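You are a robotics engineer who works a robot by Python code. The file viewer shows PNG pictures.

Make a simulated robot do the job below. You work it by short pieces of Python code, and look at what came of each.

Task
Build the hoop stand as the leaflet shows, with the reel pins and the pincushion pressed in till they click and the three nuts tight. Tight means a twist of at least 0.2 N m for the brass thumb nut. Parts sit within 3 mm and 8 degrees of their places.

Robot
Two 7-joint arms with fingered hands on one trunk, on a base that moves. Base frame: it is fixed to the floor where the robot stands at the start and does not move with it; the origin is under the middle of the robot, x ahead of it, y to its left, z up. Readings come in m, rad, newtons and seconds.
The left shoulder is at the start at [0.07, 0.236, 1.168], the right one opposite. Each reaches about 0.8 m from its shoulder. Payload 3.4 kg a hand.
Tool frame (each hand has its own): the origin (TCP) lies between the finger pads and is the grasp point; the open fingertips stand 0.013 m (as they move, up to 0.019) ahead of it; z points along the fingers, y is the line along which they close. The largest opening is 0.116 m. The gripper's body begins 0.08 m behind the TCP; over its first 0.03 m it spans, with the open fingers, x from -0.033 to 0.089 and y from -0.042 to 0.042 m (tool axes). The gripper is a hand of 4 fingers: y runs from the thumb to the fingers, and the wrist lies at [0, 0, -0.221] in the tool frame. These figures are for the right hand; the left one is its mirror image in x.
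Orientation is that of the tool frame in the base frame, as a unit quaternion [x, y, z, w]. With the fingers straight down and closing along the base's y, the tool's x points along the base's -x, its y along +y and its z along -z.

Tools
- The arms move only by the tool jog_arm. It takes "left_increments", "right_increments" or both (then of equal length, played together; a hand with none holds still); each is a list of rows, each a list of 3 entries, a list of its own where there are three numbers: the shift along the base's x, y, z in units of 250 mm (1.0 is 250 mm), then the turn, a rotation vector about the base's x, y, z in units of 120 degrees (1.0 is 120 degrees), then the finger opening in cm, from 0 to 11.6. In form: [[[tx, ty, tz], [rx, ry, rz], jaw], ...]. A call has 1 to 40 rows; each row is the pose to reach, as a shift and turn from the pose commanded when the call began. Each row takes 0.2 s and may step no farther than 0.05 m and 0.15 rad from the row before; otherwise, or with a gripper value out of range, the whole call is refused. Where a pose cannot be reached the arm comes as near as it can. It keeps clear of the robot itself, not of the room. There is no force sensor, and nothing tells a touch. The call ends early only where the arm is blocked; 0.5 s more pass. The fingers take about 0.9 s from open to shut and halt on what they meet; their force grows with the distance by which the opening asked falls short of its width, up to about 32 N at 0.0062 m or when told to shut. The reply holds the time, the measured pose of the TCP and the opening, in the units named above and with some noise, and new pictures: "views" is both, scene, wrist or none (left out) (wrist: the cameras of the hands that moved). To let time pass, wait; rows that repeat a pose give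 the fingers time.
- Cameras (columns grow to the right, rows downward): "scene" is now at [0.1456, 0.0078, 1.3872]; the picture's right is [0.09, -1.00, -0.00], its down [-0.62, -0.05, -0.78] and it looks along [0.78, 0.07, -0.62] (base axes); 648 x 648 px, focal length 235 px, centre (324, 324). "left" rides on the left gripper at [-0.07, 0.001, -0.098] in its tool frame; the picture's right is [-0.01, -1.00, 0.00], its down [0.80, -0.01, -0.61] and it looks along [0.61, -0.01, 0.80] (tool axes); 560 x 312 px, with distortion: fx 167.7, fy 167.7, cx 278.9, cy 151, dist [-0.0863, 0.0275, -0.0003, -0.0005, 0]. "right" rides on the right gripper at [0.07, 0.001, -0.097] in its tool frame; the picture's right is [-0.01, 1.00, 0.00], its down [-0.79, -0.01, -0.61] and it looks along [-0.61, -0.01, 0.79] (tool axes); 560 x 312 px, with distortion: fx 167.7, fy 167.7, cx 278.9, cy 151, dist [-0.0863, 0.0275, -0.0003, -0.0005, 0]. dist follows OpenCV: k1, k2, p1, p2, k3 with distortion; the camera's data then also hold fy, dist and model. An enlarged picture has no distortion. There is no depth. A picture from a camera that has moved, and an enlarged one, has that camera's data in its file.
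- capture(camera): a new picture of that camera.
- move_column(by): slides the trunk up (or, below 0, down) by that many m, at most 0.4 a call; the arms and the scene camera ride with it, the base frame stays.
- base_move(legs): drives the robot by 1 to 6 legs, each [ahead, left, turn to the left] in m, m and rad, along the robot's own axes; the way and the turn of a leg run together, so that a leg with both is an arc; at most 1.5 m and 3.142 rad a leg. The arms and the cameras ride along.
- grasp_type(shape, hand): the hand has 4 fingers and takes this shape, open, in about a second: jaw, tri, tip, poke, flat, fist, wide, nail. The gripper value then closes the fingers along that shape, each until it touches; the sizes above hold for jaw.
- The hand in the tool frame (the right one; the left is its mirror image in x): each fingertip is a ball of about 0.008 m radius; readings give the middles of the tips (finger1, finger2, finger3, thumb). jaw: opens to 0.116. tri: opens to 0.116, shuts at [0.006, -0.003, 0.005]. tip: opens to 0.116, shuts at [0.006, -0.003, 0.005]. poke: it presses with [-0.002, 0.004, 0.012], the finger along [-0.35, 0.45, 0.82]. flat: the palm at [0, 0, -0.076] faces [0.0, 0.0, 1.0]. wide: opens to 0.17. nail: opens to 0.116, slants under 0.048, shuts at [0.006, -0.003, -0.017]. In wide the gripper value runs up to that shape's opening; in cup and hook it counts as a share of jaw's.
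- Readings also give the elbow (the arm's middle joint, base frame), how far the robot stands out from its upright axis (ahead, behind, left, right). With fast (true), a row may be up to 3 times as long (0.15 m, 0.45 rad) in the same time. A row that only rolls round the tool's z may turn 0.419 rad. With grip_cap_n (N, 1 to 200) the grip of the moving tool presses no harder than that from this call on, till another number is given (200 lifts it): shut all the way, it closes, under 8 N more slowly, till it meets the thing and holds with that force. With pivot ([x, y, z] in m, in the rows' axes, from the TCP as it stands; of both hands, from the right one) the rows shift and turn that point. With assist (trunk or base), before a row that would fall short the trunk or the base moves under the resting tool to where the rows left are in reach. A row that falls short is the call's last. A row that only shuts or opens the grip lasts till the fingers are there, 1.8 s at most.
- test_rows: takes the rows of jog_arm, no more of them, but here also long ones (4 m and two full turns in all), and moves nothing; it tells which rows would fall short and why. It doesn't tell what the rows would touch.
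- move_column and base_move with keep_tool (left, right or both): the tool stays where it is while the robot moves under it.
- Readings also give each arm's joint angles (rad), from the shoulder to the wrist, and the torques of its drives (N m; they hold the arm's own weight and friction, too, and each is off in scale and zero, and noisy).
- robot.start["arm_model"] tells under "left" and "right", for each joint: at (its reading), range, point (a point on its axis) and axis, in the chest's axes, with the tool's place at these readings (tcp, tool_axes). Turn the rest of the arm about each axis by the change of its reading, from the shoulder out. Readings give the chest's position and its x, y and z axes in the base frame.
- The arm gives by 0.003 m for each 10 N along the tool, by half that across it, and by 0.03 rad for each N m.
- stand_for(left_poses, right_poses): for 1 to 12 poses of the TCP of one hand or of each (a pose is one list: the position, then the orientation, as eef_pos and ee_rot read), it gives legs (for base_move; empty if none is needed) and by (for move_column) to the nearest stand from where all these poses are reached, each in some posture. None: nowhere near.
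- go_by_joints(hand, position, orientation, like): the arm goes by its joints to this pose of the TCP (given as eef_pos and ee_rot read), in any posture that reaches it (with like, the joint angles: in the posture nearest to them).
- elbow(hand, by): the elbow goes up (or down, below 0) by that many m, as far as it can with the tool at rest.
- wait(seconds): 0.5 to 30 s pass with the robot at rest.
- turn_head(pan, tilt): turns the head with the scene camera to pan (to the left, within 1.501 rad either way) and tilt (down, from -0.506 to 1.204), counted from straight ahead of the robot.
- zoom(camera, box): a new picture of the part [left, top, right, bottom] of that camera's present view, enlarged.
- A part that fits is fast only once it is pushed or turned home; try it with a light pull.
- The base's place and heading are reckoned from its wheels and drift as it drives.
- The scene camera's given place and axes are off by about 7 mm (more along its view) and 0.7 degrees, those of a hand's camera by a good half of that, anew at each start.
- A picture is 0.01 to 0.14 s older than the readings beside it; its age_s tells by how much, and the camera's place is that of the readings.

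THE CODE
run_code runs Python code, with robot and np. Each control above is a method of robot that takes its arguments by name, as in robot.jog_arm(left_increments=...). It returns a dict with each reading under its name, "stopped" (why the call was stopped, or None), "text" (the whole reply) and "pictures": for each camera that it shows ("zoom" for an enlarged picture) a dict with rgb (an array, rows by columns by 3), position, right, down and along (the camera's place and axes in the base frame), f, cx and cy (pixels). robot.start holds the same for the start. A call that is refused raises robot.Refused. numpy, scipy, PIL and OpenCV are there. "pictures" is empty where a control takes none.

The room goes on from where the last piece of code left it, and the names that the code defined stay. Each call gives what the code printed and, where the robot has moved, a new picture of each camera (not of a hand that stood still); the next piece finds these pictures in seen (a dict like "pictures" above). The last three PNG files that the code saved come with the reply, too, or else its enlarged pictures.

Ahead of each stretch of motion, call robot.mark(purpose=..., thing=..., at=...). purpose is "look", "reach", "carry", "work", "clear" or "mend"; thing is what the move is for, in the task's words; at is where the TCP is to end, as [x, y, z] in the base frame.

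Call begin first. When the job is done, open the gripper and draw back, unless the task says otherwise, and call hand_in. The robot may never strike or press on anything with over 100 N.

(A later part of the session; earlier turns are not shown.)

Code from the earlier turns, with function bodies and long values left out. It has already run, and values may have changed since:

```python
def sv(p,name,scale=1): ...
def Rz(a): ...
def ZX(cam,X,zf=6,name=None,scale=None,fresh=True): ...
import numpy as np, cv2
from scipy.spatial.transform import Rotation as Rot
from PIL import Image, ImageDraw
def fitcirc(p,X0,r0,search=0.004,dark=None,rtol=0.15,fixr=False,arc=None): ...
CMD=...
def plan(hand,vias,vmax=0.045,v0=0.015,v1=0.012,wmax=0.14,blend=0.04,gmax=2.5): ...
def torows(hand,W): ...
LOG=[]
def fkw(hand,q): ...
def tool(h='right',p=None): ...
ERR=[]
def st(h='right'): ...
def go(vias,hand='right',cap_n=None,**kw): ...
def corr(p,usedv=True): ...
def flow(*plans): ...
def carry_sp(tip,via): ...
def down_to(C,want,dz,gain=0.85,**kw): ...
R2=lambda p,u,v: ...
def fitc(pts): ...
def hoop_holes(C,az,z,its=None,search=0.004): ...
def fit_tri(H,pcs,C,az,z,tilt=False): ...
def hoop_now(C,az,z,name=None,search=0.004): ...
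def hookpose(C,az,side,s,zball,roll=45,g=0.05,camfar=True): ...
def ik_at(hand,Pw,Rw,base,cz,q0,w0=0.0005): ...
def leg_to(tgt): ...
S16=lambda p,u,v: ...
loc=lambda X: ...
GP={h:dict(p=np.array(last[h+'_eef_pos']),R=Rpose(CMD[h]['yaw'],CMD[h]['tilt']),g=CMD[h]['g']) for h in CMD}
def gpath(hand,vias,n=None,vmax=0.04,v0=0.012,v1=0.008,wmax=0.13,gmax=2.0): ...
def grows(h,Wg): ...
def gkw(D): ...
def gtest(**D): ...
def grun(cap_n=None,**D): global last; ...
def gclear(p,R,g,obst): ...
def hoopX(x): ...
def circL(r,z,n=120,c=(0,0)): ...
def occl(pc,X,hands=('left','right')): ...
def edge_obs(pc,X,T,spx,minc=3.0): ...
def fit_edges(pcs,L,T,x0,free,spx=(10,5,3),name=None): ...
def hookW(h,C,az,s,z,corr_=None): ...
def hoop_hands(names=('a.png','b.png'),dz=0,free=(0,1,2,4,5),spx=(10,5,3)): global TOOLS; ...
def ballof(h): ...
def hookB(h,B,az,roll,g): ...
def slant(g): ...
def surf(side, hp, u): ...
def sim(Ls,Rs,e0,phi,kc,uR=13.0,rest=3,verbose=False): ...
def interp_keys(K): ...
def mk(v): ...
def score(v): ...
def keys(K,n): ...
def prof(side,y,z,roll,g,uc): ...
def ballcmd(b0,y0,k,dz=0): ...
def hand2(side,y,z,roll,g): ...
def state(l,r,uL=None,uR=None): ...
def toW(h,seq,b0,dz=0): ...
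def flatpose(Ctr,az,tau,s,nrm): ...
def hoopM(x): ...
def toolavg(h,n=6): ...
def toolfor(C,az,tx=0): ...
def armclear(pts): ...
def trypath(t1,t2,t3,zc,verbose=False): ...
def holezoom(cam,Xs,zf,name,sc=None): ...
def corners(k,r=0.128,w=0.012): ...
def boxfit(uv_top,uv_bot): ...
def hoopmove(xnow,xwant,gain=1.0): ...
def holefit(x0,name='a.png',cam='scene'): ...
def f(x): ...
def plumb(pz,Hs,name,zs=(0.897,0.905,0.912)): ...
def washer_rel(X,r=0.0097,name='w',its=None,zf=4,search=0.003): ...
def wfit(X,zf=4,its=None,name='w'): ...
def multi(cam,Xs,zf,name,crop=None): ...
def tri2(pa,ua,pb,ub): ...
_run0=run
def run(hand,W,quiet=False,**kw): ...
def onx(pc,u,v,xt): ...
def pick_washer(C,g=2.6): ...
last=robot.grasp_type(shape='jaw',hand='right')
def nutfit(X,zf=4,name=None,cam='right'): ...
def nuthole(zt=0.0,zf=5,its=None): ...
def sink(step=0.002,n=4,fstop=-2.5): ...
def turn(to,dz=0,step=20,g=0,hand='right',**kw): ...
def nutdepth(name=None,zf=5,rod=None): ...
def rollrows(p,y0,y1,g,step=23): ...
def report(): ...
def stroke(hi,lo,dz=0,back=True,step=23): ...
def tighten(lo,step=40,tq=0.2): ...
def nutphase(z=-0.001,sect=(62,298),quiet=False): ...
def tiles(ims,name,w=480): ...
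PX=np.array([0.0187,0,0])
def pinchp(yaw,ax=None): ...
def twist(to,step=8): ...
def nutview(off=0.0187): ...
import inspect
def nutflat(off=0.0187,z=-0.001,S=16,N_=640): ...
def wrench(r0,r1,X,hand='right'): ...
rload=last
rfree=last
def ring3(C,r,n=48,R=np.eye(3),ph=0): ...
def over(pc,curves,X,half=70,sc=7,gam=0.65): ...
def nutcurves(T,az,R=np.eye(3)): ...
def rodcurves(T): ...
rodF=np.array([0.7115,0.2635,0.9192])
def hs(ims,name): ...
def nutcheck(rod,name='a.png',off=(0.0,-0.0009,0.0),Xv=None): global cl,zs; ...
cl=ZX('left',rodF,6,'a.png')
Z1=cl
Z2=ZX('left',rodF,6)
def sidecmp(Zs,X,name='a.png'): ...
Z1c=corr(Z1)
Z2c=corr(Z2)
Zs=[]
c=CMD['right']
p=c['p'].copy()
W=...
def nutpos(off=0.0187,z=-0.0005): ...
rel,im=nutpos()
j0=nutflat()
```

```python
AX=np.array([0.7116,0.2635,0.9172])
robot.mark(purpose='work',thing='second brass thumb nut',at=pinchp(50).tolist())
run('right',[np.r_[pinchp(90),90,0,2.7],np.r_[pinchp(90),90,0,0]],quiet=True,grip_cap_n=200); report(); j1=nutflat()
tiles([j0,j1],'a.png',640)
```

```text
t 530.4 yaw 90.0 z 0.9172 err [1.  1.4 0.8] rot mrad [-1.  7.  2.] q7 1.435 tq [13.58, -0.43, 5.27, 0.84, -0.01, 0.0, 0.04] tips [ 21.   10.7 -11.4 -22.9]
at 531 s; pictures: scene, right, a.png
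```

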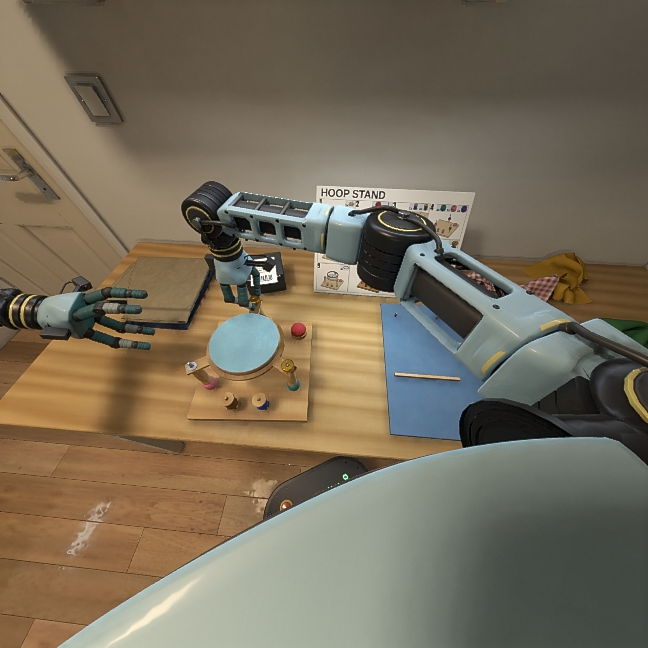

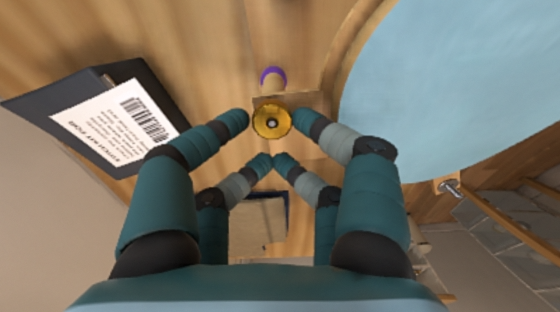

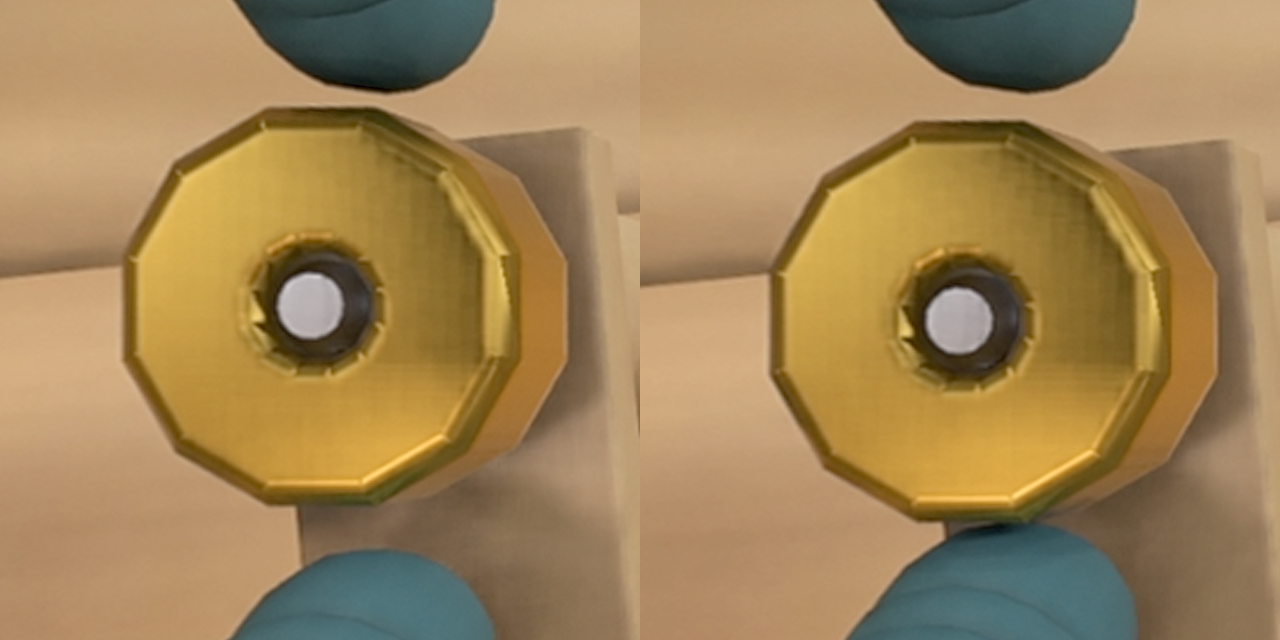

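```python
last=robot.wait(seconds=0.8); print(last['right_fingertips'],last['right_joint torques']); j2=nutflat(); tiles([j1,j2],'a.png',640)
```

```text
[[0.0189, 0.0171, 0.0035], [-0.019, 0.0044, 0.0036], [-0.019, -0.0048, 0.0037], [0.0177, -0.0166, 0.0029]] [14.24, -0.37, 5.89, 1.14, -0.13, -0.05, -0.05]
at 532 s; pictures: scene, a.png
```

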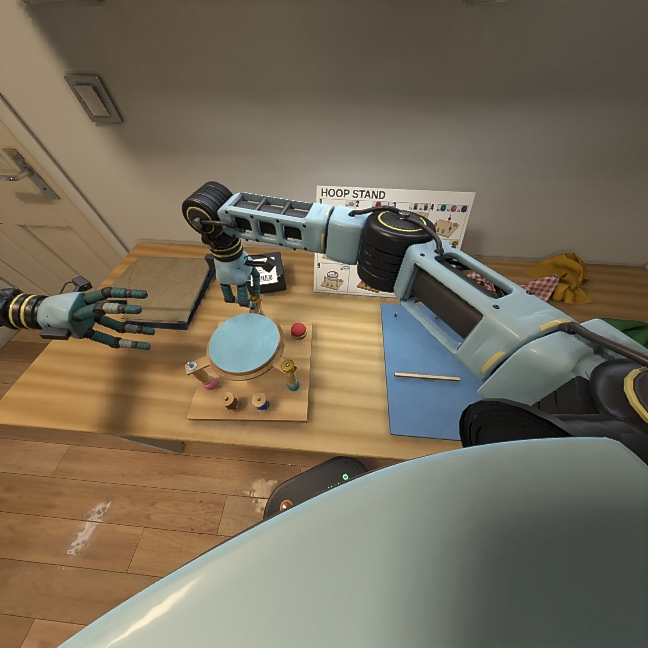

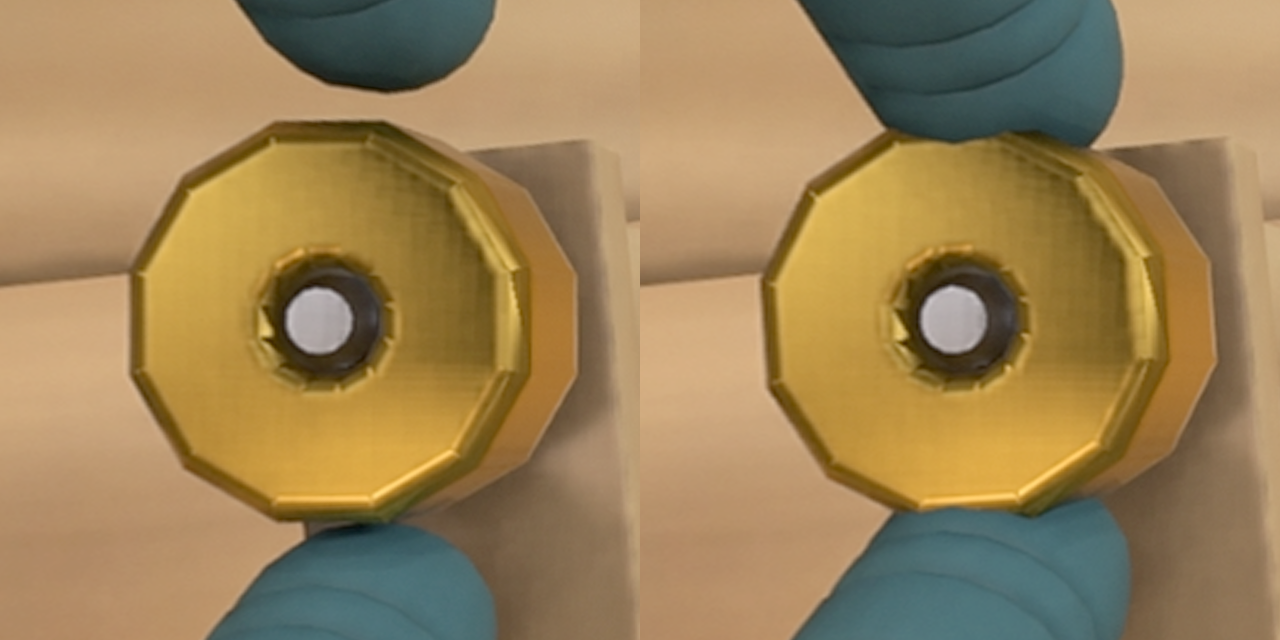

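```python
twist(50); j3=nutflat(); print(last['right_fingertips']); tiles([j2,j3],'a.png',640)
```

```text
t 533.4 yaw 50.0 z 0.9172 err [-0.1  1.9 -0.7] rot mrad [ 5.  2. 10.] q7 2.089 tq [14.53, -0.02, 5.17, 0.56, -0.26, 0.09, 0.28] tips [ 17.1   4.4  -4.8 -17.2]
[[0.0189, 0.0171, 0.0035], [-0.019, 0.0044, 0.0036], [-0.019, -0.0048, 0.0037], [0.0187, -0.0172, 0.002]]
at 533 s; pictures: scene, right, a.png
```

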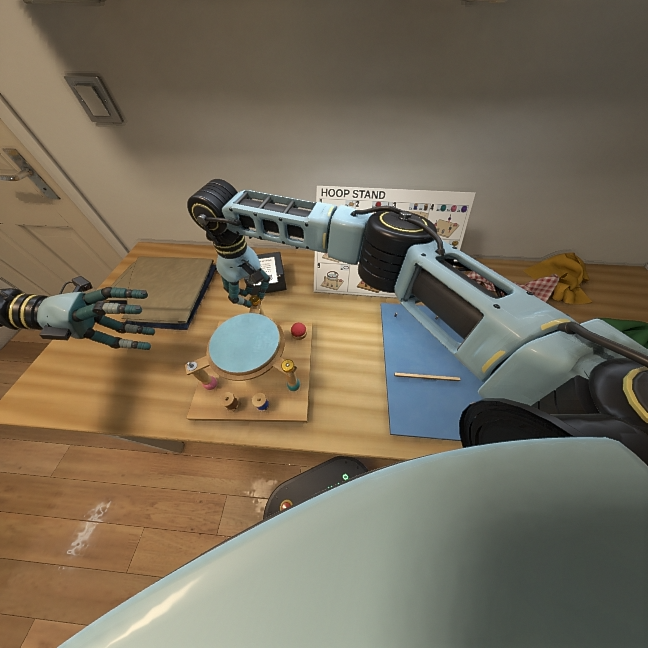

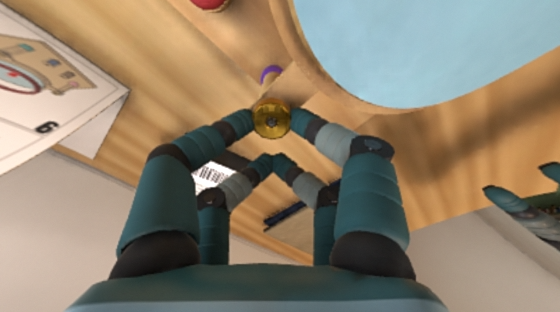

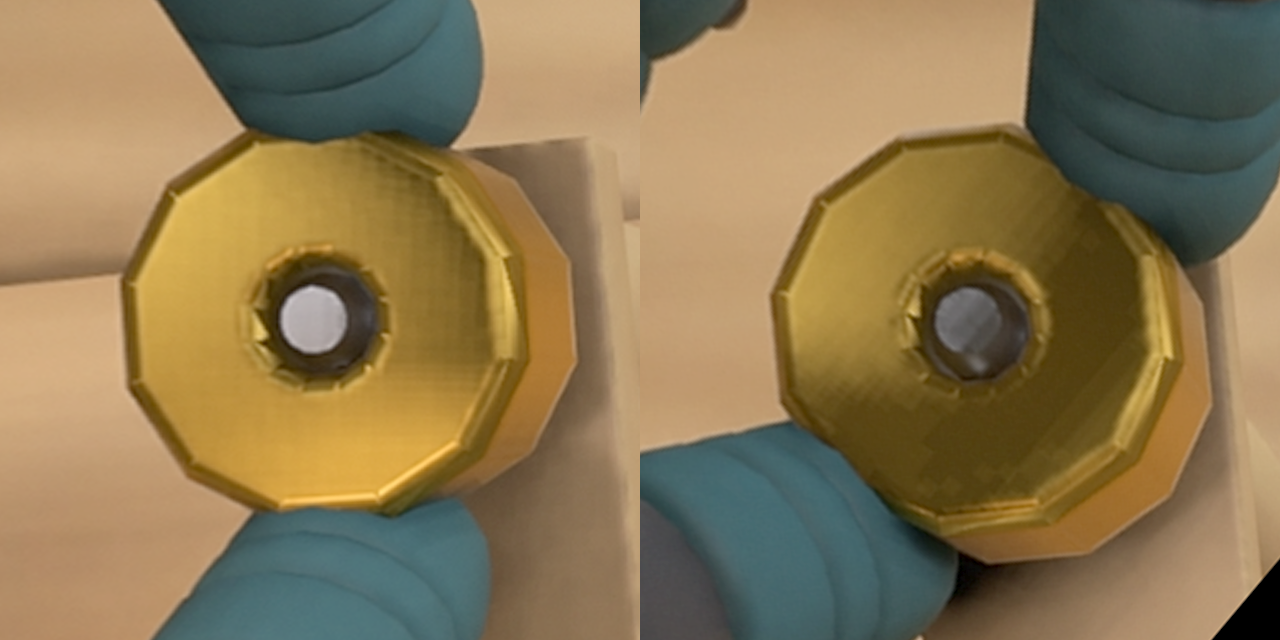

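```python
AX=np.array([0.7115,0.2627,0.9172]); robot.mark(purpose='work',thing='second brass thumb nut',at=pinchp(36).tolist())
twist(36,7); j4=nutflat(); print(last['right_fingertips']); tiles([j3,j4],'a.png',640)
```

```text
t 534.4 yaw 36.0 z 0.9172 err [-0.7  1.1 -0.2] rot mrad [ 4.  2. 11.] q7 2.332 tq [13.93, 1.04, 5.21, 0.38, -0.2, 0.5, 0.27] tips [ 17.1   4.4  -4.8 -17.2]
[[0.0189, 0.0171, 0.0035], [-0.019, 0.0044, 0.0036], [-0.019, -0.0048, 0.0037], [0.0187, -0.0172, 0.002]]
at 534 s; pictures: scene, right, a.png
```

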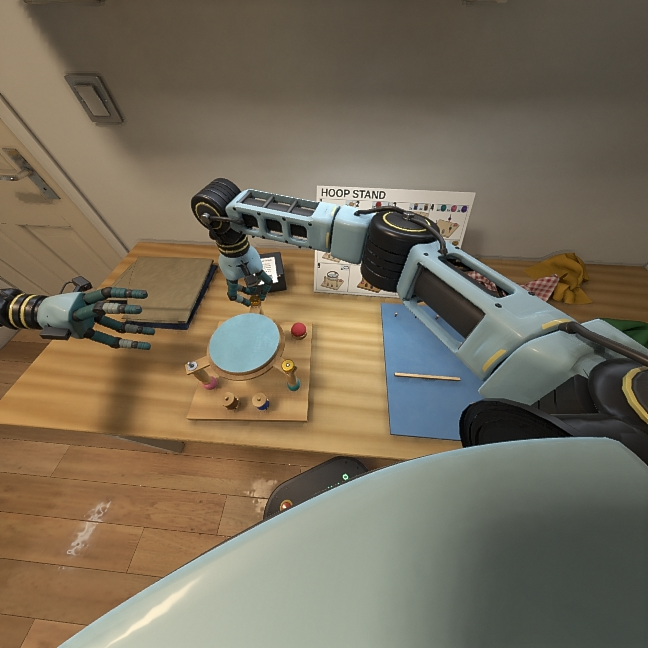

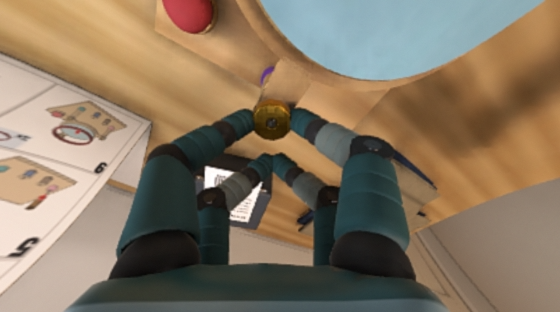

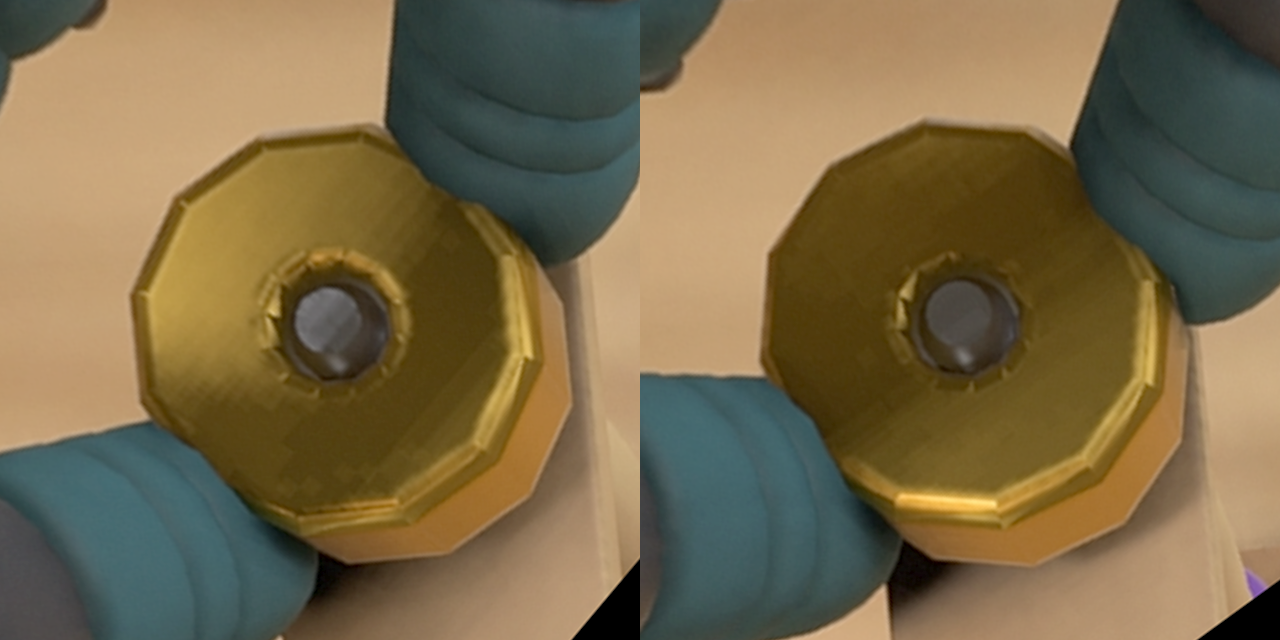

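```python
def wrench(t0,r1,X,hand='right'):
    q=np.array(r1[hand+'_joint angles']); J=np.zeros((6,7)); p0,R0=fkw(hand,q)[:2]; loc=np.linalg.solve(R0,np.array(X)-p0); r0_=Rot.from_matrix(R0); h=1e-3
    for i in range(7):
        dq=q.copy();dq[i]+=h; p,R=fkw(hand,dq)[:2]; J[:3,i]=(p+R@loc-np.array(X))/h; J[3:,i]=(Rot.from_matrix(R)*r0_.inv()).as_rotvec()/h
    dt=np.array(r1[hand+'_joint torques'])-np.array(t0); w=1/np.array([.5,.5,.4,.3,.08,.08,.02])
    A=np.vstack([J.T*w[:,None],np.diag([1/30,1/30,1/30,1/.1,1/.1,1/3])]); return np.linalg.lstsq(A,np.r_[dt*w,np.zeros(6)],rcond=None)[0].round(2)
print(wrench(rfree['right_joint torques'],rload,[0.5495,0.1452,0.9177]))
TF=[13.6,-0.3,5.5,0.85,0.0,0.0,0.05]
print(wrench(TF,last,AX))
```

```text
[ 1.13 10.12 -1.72  0.03  0.01 -0.07]
[ 0.49 -2.35  0.93  0.   -0.01 -0.26]
at 534 s; pictures: none, as the robot has not moved
```

```python
AX=np.array([0.7115,0.2629,0.9172]); robot.mark(purpose='work',thing='second brass thumb nut',at=pinchp(26).tolist())
twist(26,5); j5=nutflat(); print(last['right_fingertips'],wrench(TF,last,AX)); tiles([j4,j5],'a.png',640)
```

```text
t 535.4 yaw 26.0 z 0.9172 err [-0.9  1.4  0.1] rot mrad [ 5. -3. 10.] q7 2.508 tq [14.13, 1.46, 5.27, -0.44, -0.54, 0.51, 0.33] tips [ 17.1   4.4  -4.8 -17.2]
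[[0.0189, 0.0171, 0.0035], [-0.019, 0.0044, 0.0036], [-0.019, -0.0048, 0.0037], [0.0187, -0.0172, 0.002]] [ 2.06 -2.57  0.91 -0.01  0.01 -0.34]
at 535 s; pictures: scene, right, a.png
```

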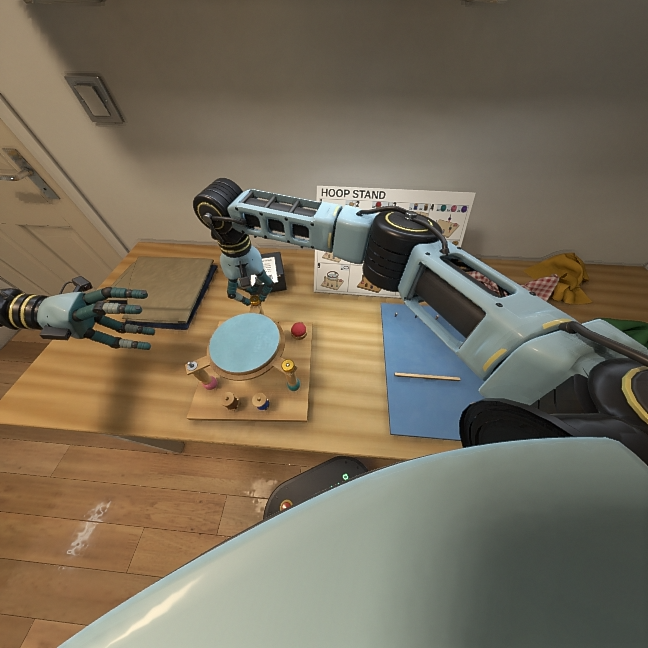

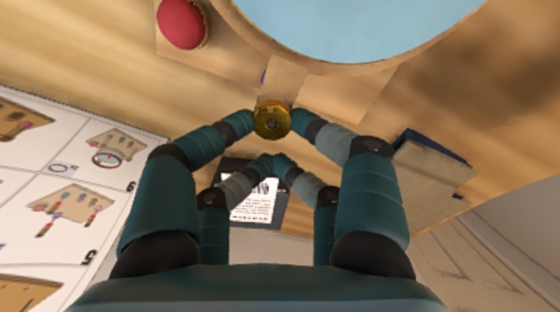

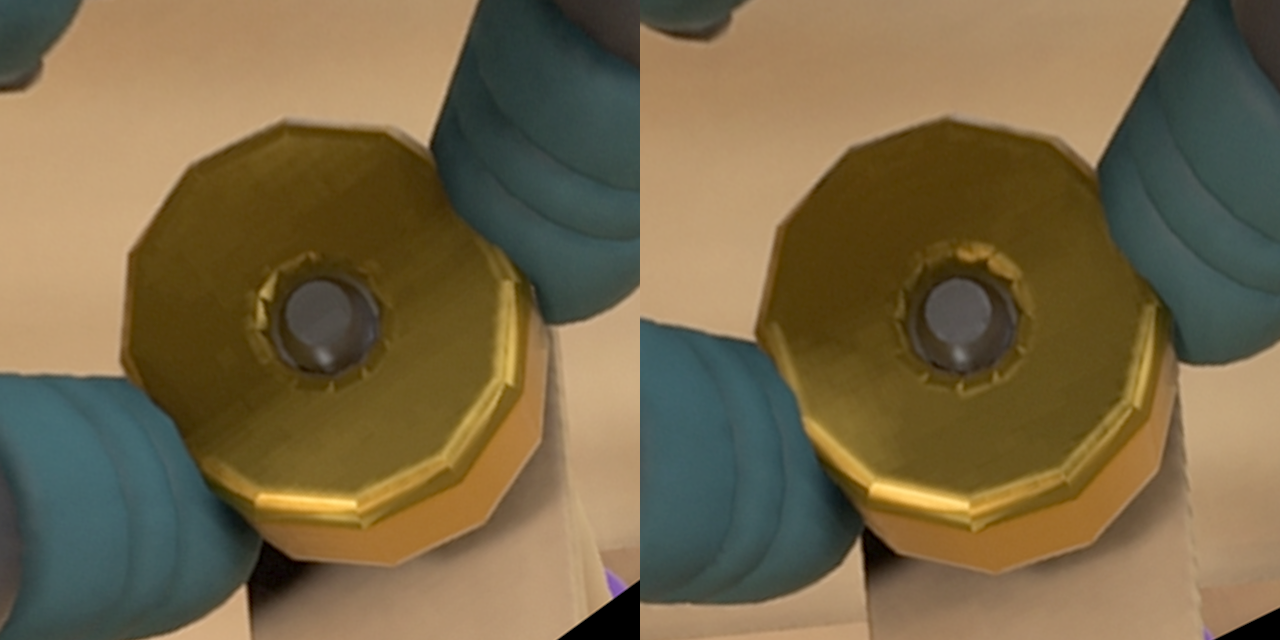

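```python
print(sorted(set(round(e[1]['g'],1) for e in ERR if e[0]=='right')))
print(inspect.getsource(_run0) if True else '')
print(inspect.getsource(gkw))
z=ZX('left',[0.537,-0.58,0.80],6,'a.png')
print(GP['left'])
```

```text
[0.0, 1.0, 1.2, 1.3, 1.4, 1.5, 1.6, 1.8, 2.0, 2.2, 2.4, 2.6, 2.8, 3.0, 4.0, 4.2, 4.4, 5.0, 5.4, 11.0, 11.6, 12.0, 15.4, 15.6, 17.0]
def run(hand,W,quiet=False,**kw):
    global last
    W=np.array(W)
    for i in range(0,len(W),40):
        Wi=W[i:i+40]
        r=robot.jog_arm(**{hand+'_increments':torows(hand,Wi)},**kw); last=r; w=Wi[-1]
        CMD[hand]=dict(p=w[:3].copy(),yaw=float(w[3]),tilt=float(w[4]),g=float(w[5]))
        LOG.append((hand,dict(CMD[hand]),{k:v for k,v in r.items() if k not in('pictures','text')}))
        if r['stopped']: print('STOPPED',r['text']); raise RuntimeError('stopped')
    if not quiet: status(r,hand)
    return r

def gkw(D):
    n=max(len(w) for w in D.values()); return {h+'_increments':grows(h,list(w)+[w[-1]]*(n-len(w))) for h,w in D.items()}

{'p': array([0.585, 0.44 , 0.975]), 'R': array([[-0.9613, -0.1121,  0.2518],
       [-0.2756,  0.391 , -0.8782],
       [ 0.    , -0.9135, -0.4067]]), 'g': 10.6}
at 535 s; pictures: a.png
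```

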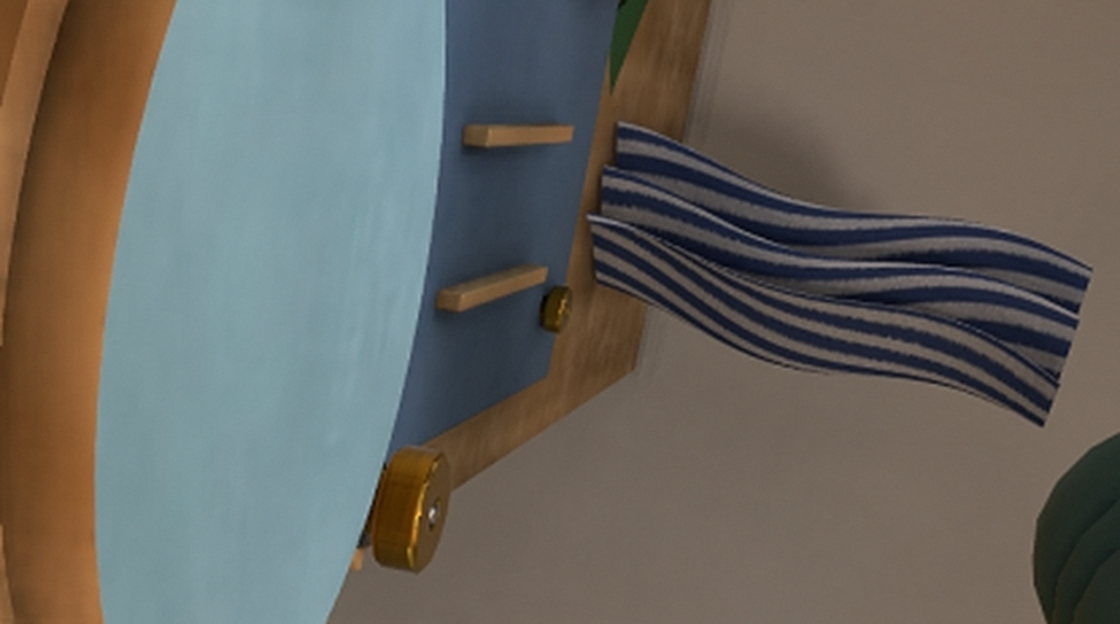

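```python
for h,c,r in LOG:
    if r.get(h+'_shape')=='wide':
        print(r['time_s'],h,c['p'].round(4),c['yaw'],c['tilt'],c['g'],'w',r[h+'_gripper_width'],r[h+'_eef_pos'],np.round(np.array(r[h+'_fingertips'])*1000,1).tolist(),r[h+'_joint torques'][:4])
```

```text
261.9 right [ 0.596  -0.4314  0.82  ] 122.4 0.0 15.6 w 0.1586 [0.5964, -0.4301, 0.8198] [[19.0, 85.7, -6.9], [-19.3, 88.3, -9.0], [-19.3, -86.8, -8.4], [19.2, -86.0, -7.4]] [-1.3, 2.19, 3.86, -0.85]
262.8 right [ 0.5959 -0.4315  0.8103] 122.4 0.0 15.6 w 0.1586 [0.5952, -0.4304, 0.8111] [[19.0, 85.7, -6.9], [-18.7, 86.7, -7.6], [-19.3, -86.8, -8.4], [18.7, -86.2, -7.6]] [-1.25, 1.83, 3.89, -0.88]
263.9 right [ 0.5959 -0.4315  0.8103] 122.4 0.0 12.0 w 0.1374 [0.5966, -0.4318, 0.8118] [[19.1, 79.4, -3.1], [-19.4, 79.5, -2.8], [-19.7, -77.3, -2.2], [19.1, -78.2, -1.6]] [-1.72, 1.19, 3.69, -0.01]
265.4 right [ 0.5959 -0.4315  0.8283] 122.4 0.0 12.0 w 0.1113 [0.5964, -0.4319, 0.8298] [[19.0, 65.9, 3.8], [-18.9, 66.0, 2.5], [-20.0, -67.5, 2.5], [18.4, -67.4, 2.6]] [-2.26, 2.72, 3.65, 0.16]
268.1 right [ 0.5959 -0.4315  0.8131] 122.4 0.0 15.4 w 0.1534 [0.5967, -0.4313, 0.8138] [[19.0, 83.2, -6.7], [-18.7, 84.6, -6.3], [-18.7, -85.8, -7.2], [17.9, -85.2, -7.2]] [-1.19, 1.58, 3.9, -0.82]
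269.2 right [ 0.5959 -0.4315  0.8131] 122.4 0.0 12.0 w 0.1357 [0.598, -0.4307, 0.8162] [[18.8, 77.4, -1.7], [-19.0, 77.3, -2.2], [-19.3, -76.9, -1.4], [19.9, -76.4, -1.3]] [-2.09, 1.25, 2.77, 0.37]
270.3 right [ 0.5959 -0.4315  0.8191] 122.4 0.0 12.0 w 0.1081 [0.5969, -0.428, 0.8306] [[19.3, 59.2, 5.7], [-18.4, 60.6, 5.7], [-18.9, -61.2, 4.5], [18.9, -60.4, 5.1]] [-3.36, 0.0, -2.64, 0.17]
271.8 right [ 0.5959 -0.4315  0.8791] 122.4 0.0 11.0 w 0.1099 [0.5972, -0.4301, 0.8795] [[18.9, 61.5, 4.7], [-19.5, 61.6, 5.0], [-19.0, -61.9, 4.6], [19.0, -62.4, 5.7]] [-2.73, 3.73, 5.09, -0.45]
at 535 s; pictures: none, as the robot has not moved
```

```python
def go2(vias,lvias,cap_n=None,**kw):
    W=plan('right',vias,**kw); assert len(W)<=40,len(W)
    wl=gpath('left',lvias,n=min(len(W),12)); assert len(wl)<=len(W); wl=list(wl)+[wl[-1]]*(len(W)-len(wl))
    k=dict(right_increments=torows('right',W),left_increments=grows('left',wl)); tx=robot.test_rows(**k)['text']; print(len(W),tx[:300])
    if 'short' in tx and not tx.startswith('every row'): raise RuntimeError(tx)
    _run0('right',W,quiet=True,left_increments=k['left_increments'],**({} if cap_n is None else {'grip_cap_n':cap_n})); GP['left']=dict(p=wl[-1][0].copy(),R=wl[-1][1].copy(),g=float(wl[-1][2])); return st()
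c=CMD['right']; robot.mark(purpose='clear',thing='second brass thumb nut',at=(c['p']+[0,0,0.035]).tolist())
run('right',[np.r_[c['p'],26,0,3.0]],quiet=True); report(); print(wrench(TF,last,AX)); j6=nutflat()
nutC=np.array([0.537,-0.58,0.8016])
robot.mark(purpose='reach',thing='third brass thumb nut',at=[0.537,-0.58,0.80])
go2([dict(p=c['p']+[0,-0.003,0.042],blend=0.02),dict(p=[0.70,-0.15,0.95],yaw=110,blend=0.15),dict(p=[0.542,-0.57,0.875],yaw=183,g=2.6,blend=0.03),dict(p=[0.537,-0.58,0.835],yaw=185)],[dict(p=[0.59,0.52,0.975])])
C,zz,im=nutfit(nutC,4,'a.png'); tiles([j5,j6],'b.png',640)
```

```text
t 536.6 yaw 26.0 z 0.9172 err [1.1 1.6 0.8] rot mrad [ 3. -2.  2.] q7 2.515 tq [13.52, -1.22, 5.4, 1.04, 0.06, 0.0, -0.01] tips [ 22.5  23.1 -22.9 -22.8]
[-0.54  0.26 -0.17 -0.03 -0.04  0.07]
25 left hand would fall short: row 9, 10, 11, 12, 13, 14, 15, 16, 17, 18, 19, 20, 21, 22, 23, 24, 25 (row 9: joint 6 at its end (1 is at the shoulder); short by 0.004 m and 0.0 rad; no clear posture reaches the last pose from here; it does with the base 0.1 m ahead and 0.0 to the left; it does with the
Traceback (most recent call last):
  File "code276", line 11, in <module>
    go2([dict(p=c['p']+[0,-0.003,0.042],blend=0.02),dict(p=[0.70,-0.15,0.95],yaw=110,blend=0.15),dict(p=[0.542,-0.57,0.875],yaw=183,g=2.6,blend=0.03),dict(p=[0.537,-0.58,0.835],yaw=185)],[dict(p=[0.59,0.52,0.975])])
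    ~~~^^^^^^^^^^^^^^^^^^^^^^^^^^^^^^^^^^^^^^^^^^^^^^^^^^^^^^^^^^^^^^^^^^^^^^^^^^^^^^^^^^^^^^^^^^^^^^^^^^^^^^^^^^^^^^^^^^^^^^^^^^^^^^^^^^^^^^^^^^^^^^^^^^^^^^^^^^^^^^^^^^^^^^^^^^^^^^^^^^^^^^^^^^^^^^^^^^^^^^^^^^^^^^^^
  File "code276", line 5, in go2
    if 'short' in tx and not tx.startswith('every row'): raise RuntimeError(tx)
                                                         ^^^^^^^^^^^^^^^^^^^^^^
RuntimeError: left hand would fall short: row 9, 10, 11, 12, 13, 14, 15, 16, 17, 18, 19, 20, 21, 22, 23, 24, 25 (row 9: joint 6 at its end (1 is at the shoulder); short by 0.004 m and 0.0 rad; no clear posture reaches the last pose from here; it does with the base 0.1 m ahead and 0.0 to the left; it does with the tool turned by [0.401, -0.035, 0.332] rad about the base axes; with assist the robot looks for a place from which the rows are in reach)
left fingertips at the last pose, as now bent (base frame): [[0.599, 0.545, 0.917], [0.563, 0.534, 0.917], [0.577, 0.487, 1.028], [0.612, 0.497, 1.028]]
right fingertips at the last pose, as now bent (base frame): [[0.558, -0.601, 0.832], [0.52, -0.604, 0.832], [0.516, -0.559, 0.832], [0.553, -0.555, 0.832]]
at 537 s; pictures: scene, right, 2164_zoom.png
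```

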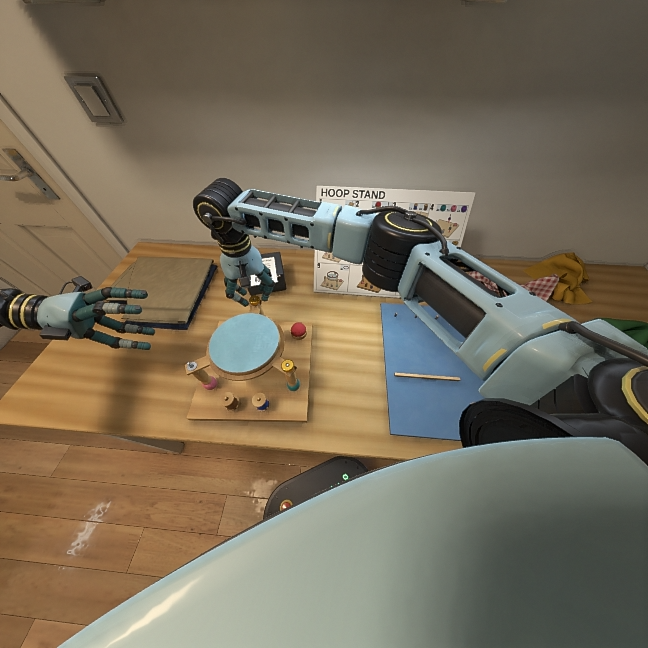

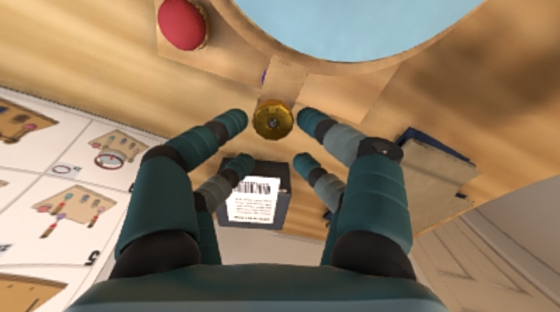

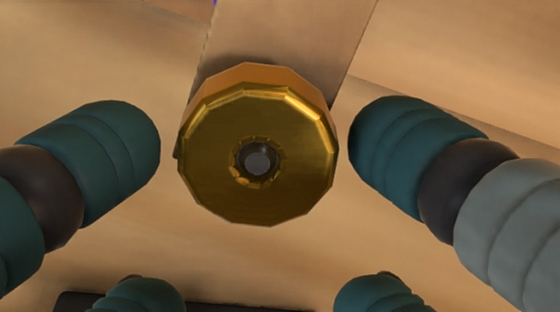

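```python
c=CMD['right']; RL=Rz(0.36)@GP['left']['R']
robot.mark(purpose='reach',thing='third brass thumb nut',at=[0.537,-0.58,0.80])
go2([dict(p=c['p']+[0,-0.003,0.042],blend=0.02),dict(p=[0.70,-0.15,0.95],yaw=110,blend=0.15),dict(p=[0.542,-0.57,0.875],yaw=183,g=2.6,blend=0.03),dict(p=[0.537,-0.58,0.835],yaw=185)],[dict(p=[0.60,0.515,0.975],R=RL)])
C,zz,im=nutfit(nutC,4,'a.png'); tiles([j5,j6],'b.png',640); print(last['left_joint angles'])
```

```text
25 every row is in reach
left fingertips at the last pose, as now bent (base frame): [[0.6, 0.543, 0.917], [0.569, 0.52, 0.917], [0.599, 0.481, 1.028], [0.629, 0.503, 1.028]]
right fingertips at the last pose, as now bent (base frame): [[0.558, -0.601, 0.832], [0.52, -0.604, 0.832], [0.516, -0.559, 0.8
t=543.2 right cmd=[ 0.537 -0.58   0.835] yaw=185.0 true-cmd mm=[-0.4  0.1  0.1] mrad=[-6.  2.  3.] w=0.0251 q=[0.998, 2.402, -2.012, 1.559, -0.981, 0.817, -2.323] tq=[-4.88, 6.61, 4.01, -2.55, 0.0, -0.02, 0.07] chest=1.1641
  tips [[0.0186, 0.0215, 0.0053], [-0.0191, 0.0223, 0.0053], [-0.0191, -0.0211, 0.0054], [0.0181, -0.0205, 0.0042]]
nut [ 0.5369 -0.5842  0.8016] 12.36 [0.16 0.93] rel [-0.08  4.12 33.5 ]
[1.042, 0.894, -0.962, 1.005, -0.785, 1.436, -1.536]
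at 543 s; pictures: scene, right, left, a.png, b.png
```

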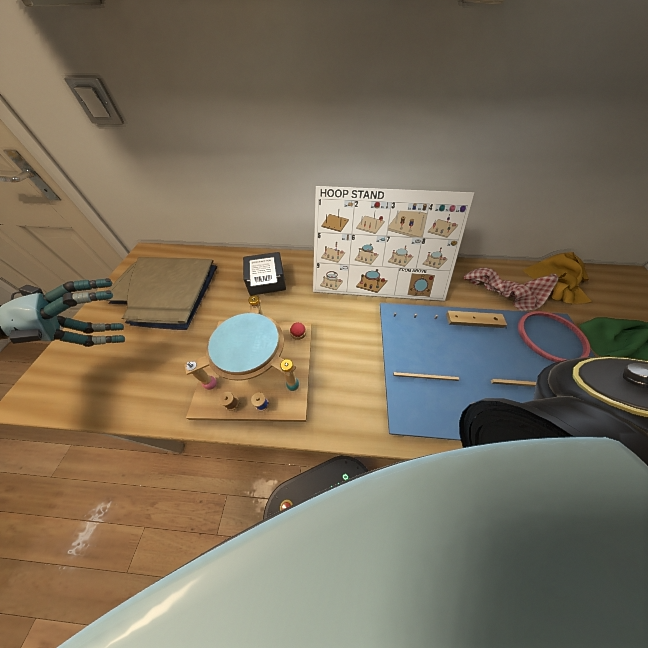

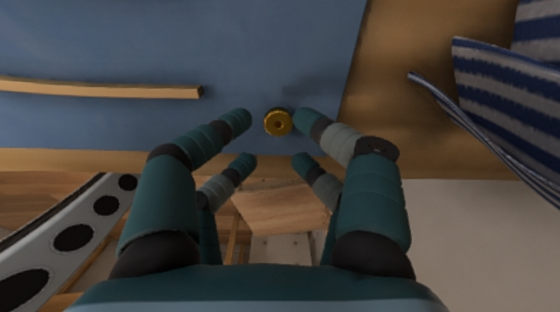

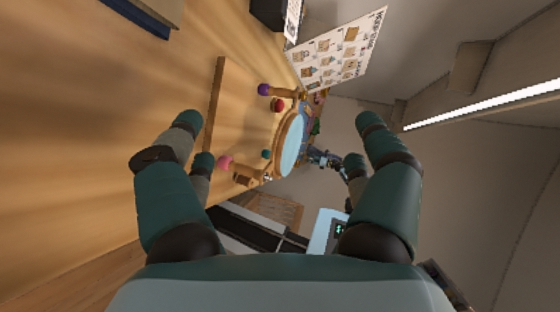

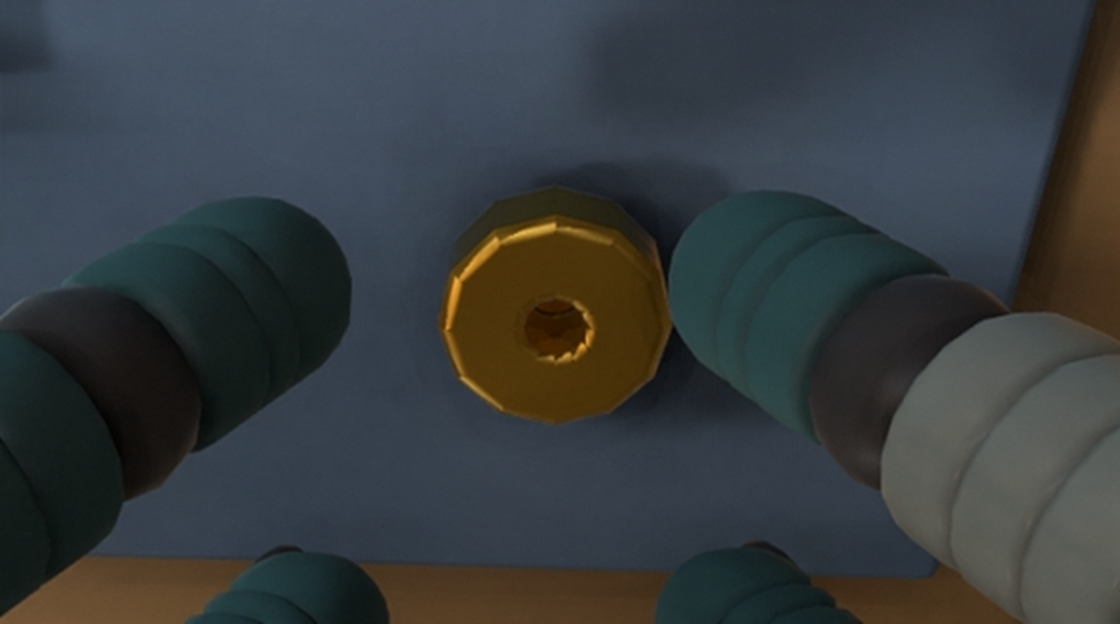

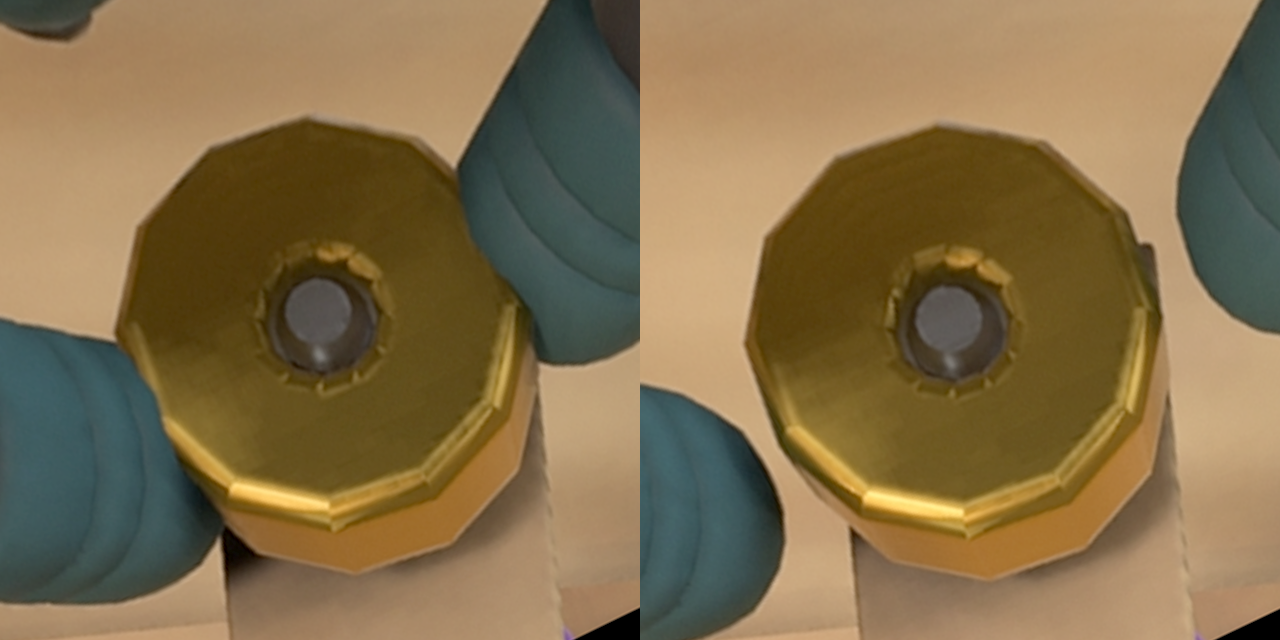

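```python
tp,tR=toolavg('right'); zz=corr(ZX('right',C,5))
C2,rr,q,im=fitcirc(zz,C-[0.0008,0,0],0.0043,0.0012,None,rtol=0.1); print(C2.round(4),rr,q,tp)
z=ZX('scene',[0.775,-0.546,0.795],6,'a.png')
z=robot.zoom(camera='scene',box=[310,245,418,310])['pictures']['zoom']; sv(z,'b.png',2)
```

```text
[ 0.5365 -0.5841  0.8016] 0.003581310929308152 (0.09855822786214893, 0.8888888888888888) [ 0.5366 -0.5799  0.8351]
at 543 s; pictures: a.png, b.png
```

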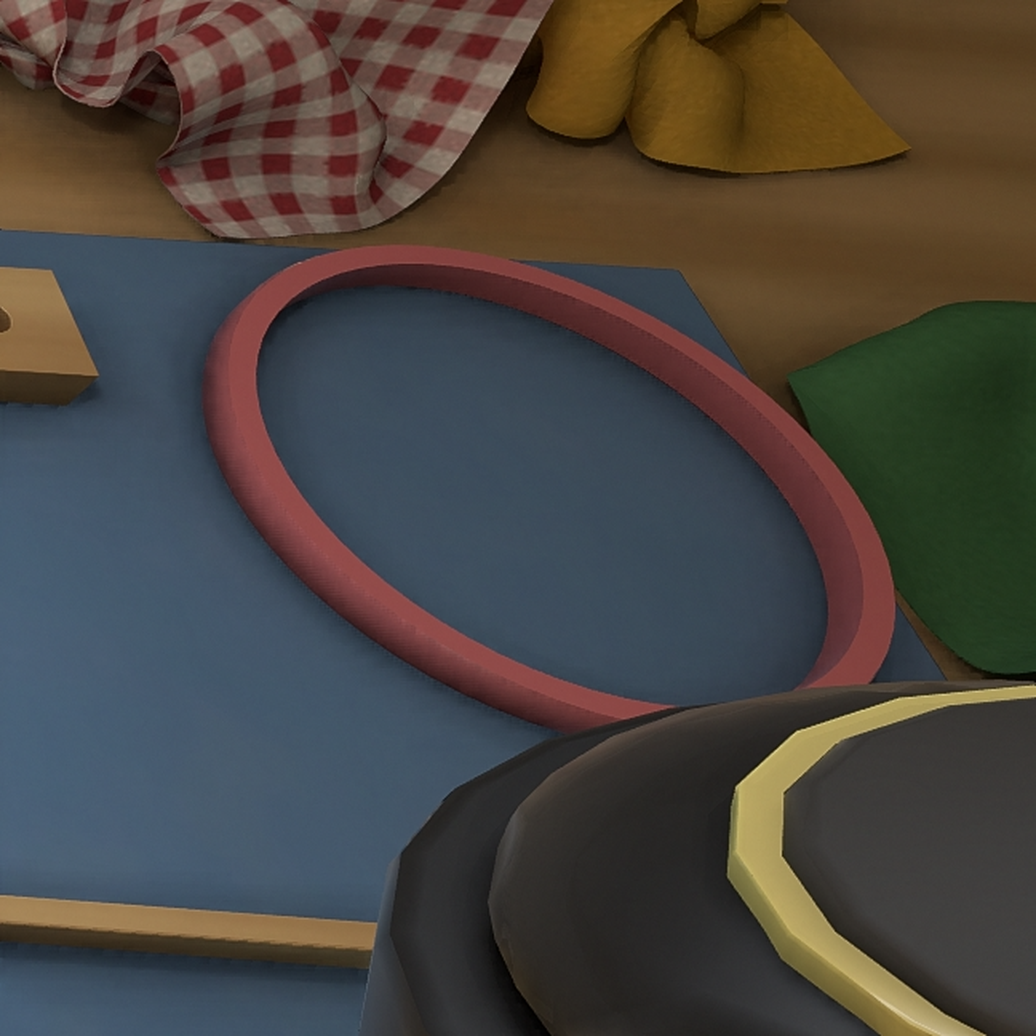

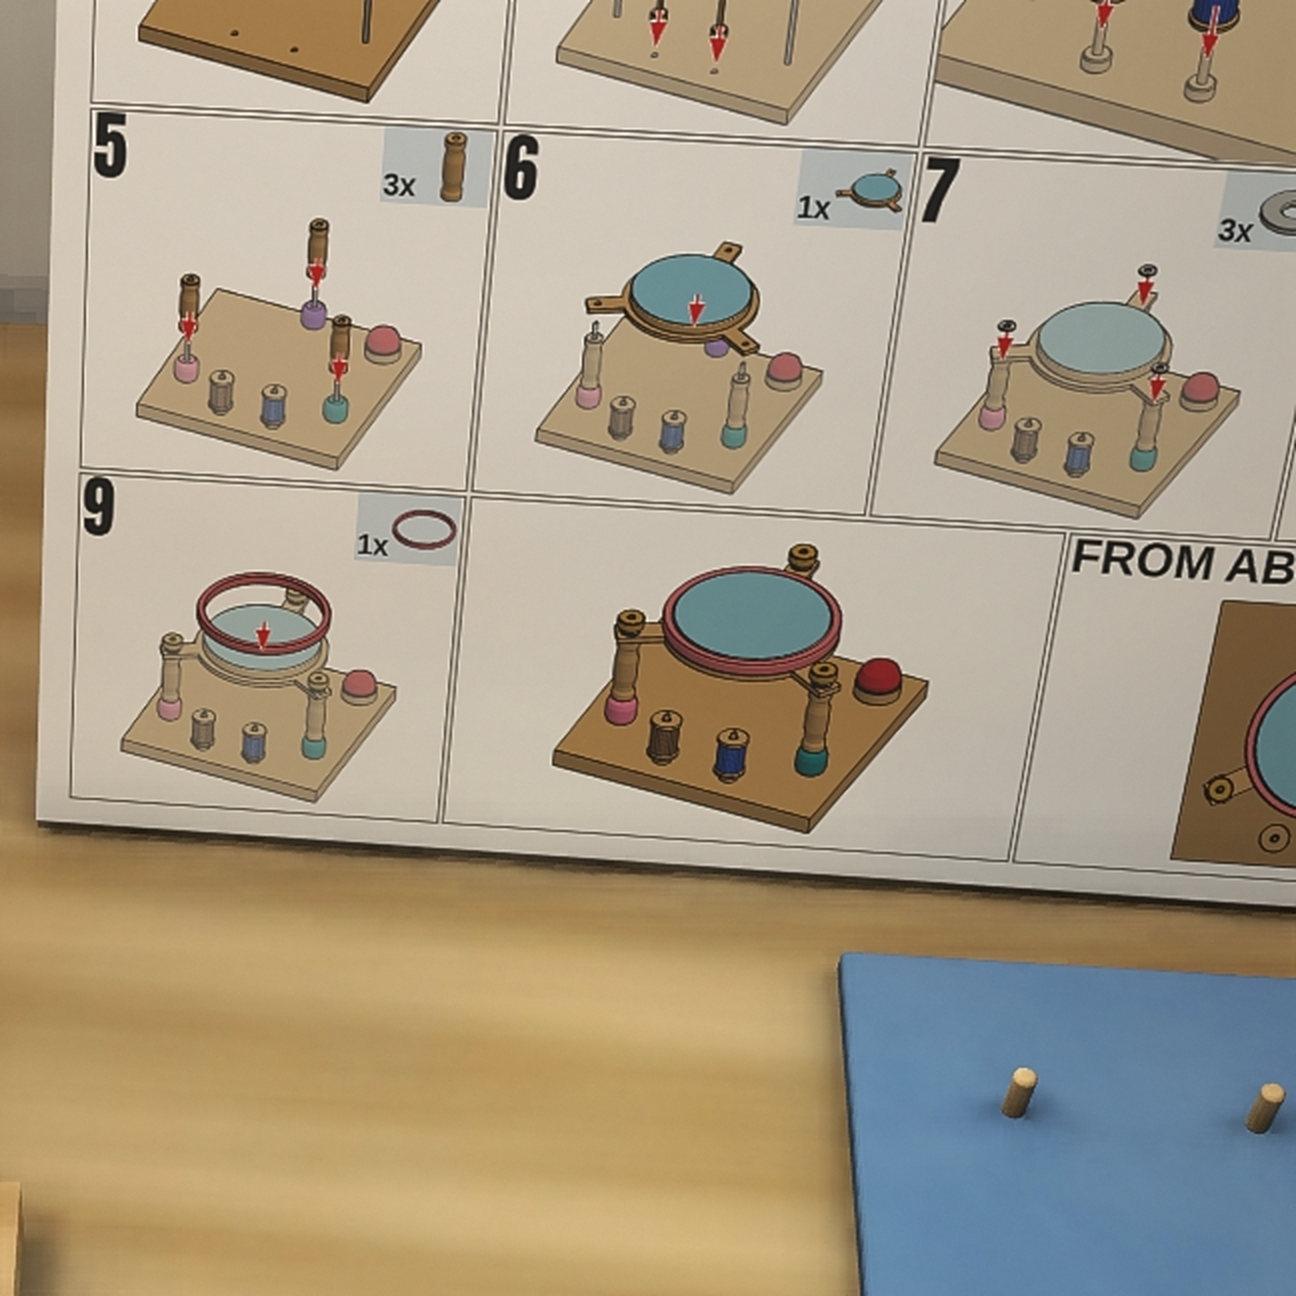

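```python
robot.mark(purpose='reach',thing='third brass thumb nut',at=[0.5366,-0.5843,0.8005])
go([dict(p=[0.5366,-0.5843,0.815],blend=0.008),dict(p=[0.5366,-0.5843,0.8005])],v1=0.006)
a,b,im=nutphase(); im.save('a.png')
```

```text
t=544.5 right cmd=[ 0.5366 -0.5843  0.8005] yaw=185.0 true-cmd mm=[0.4 1.  1.6] mrad=[-3.  2.  1.] w=0.0254 q=[1.077, 2.327, -2.119, 1.482, -0.976, 0.764, -2.344] tq=[-4.39, 5.17, 3.11, -2.29, -0.01, 0.06, -0.02] chest=1.1642
  tips [[0.0186, 0.0215, 0.0053], [-0.0191, 0.0223, 0.0053], [-0.0191, -0.0211, 0.0054], [0.0178, -0.02, 0.0053]]
  phase in tool 1.0 world 4.1 centre 0.83 0.28 scale 0.972 q -5.90
at 544 s; pictures: scene, right, a.png
```

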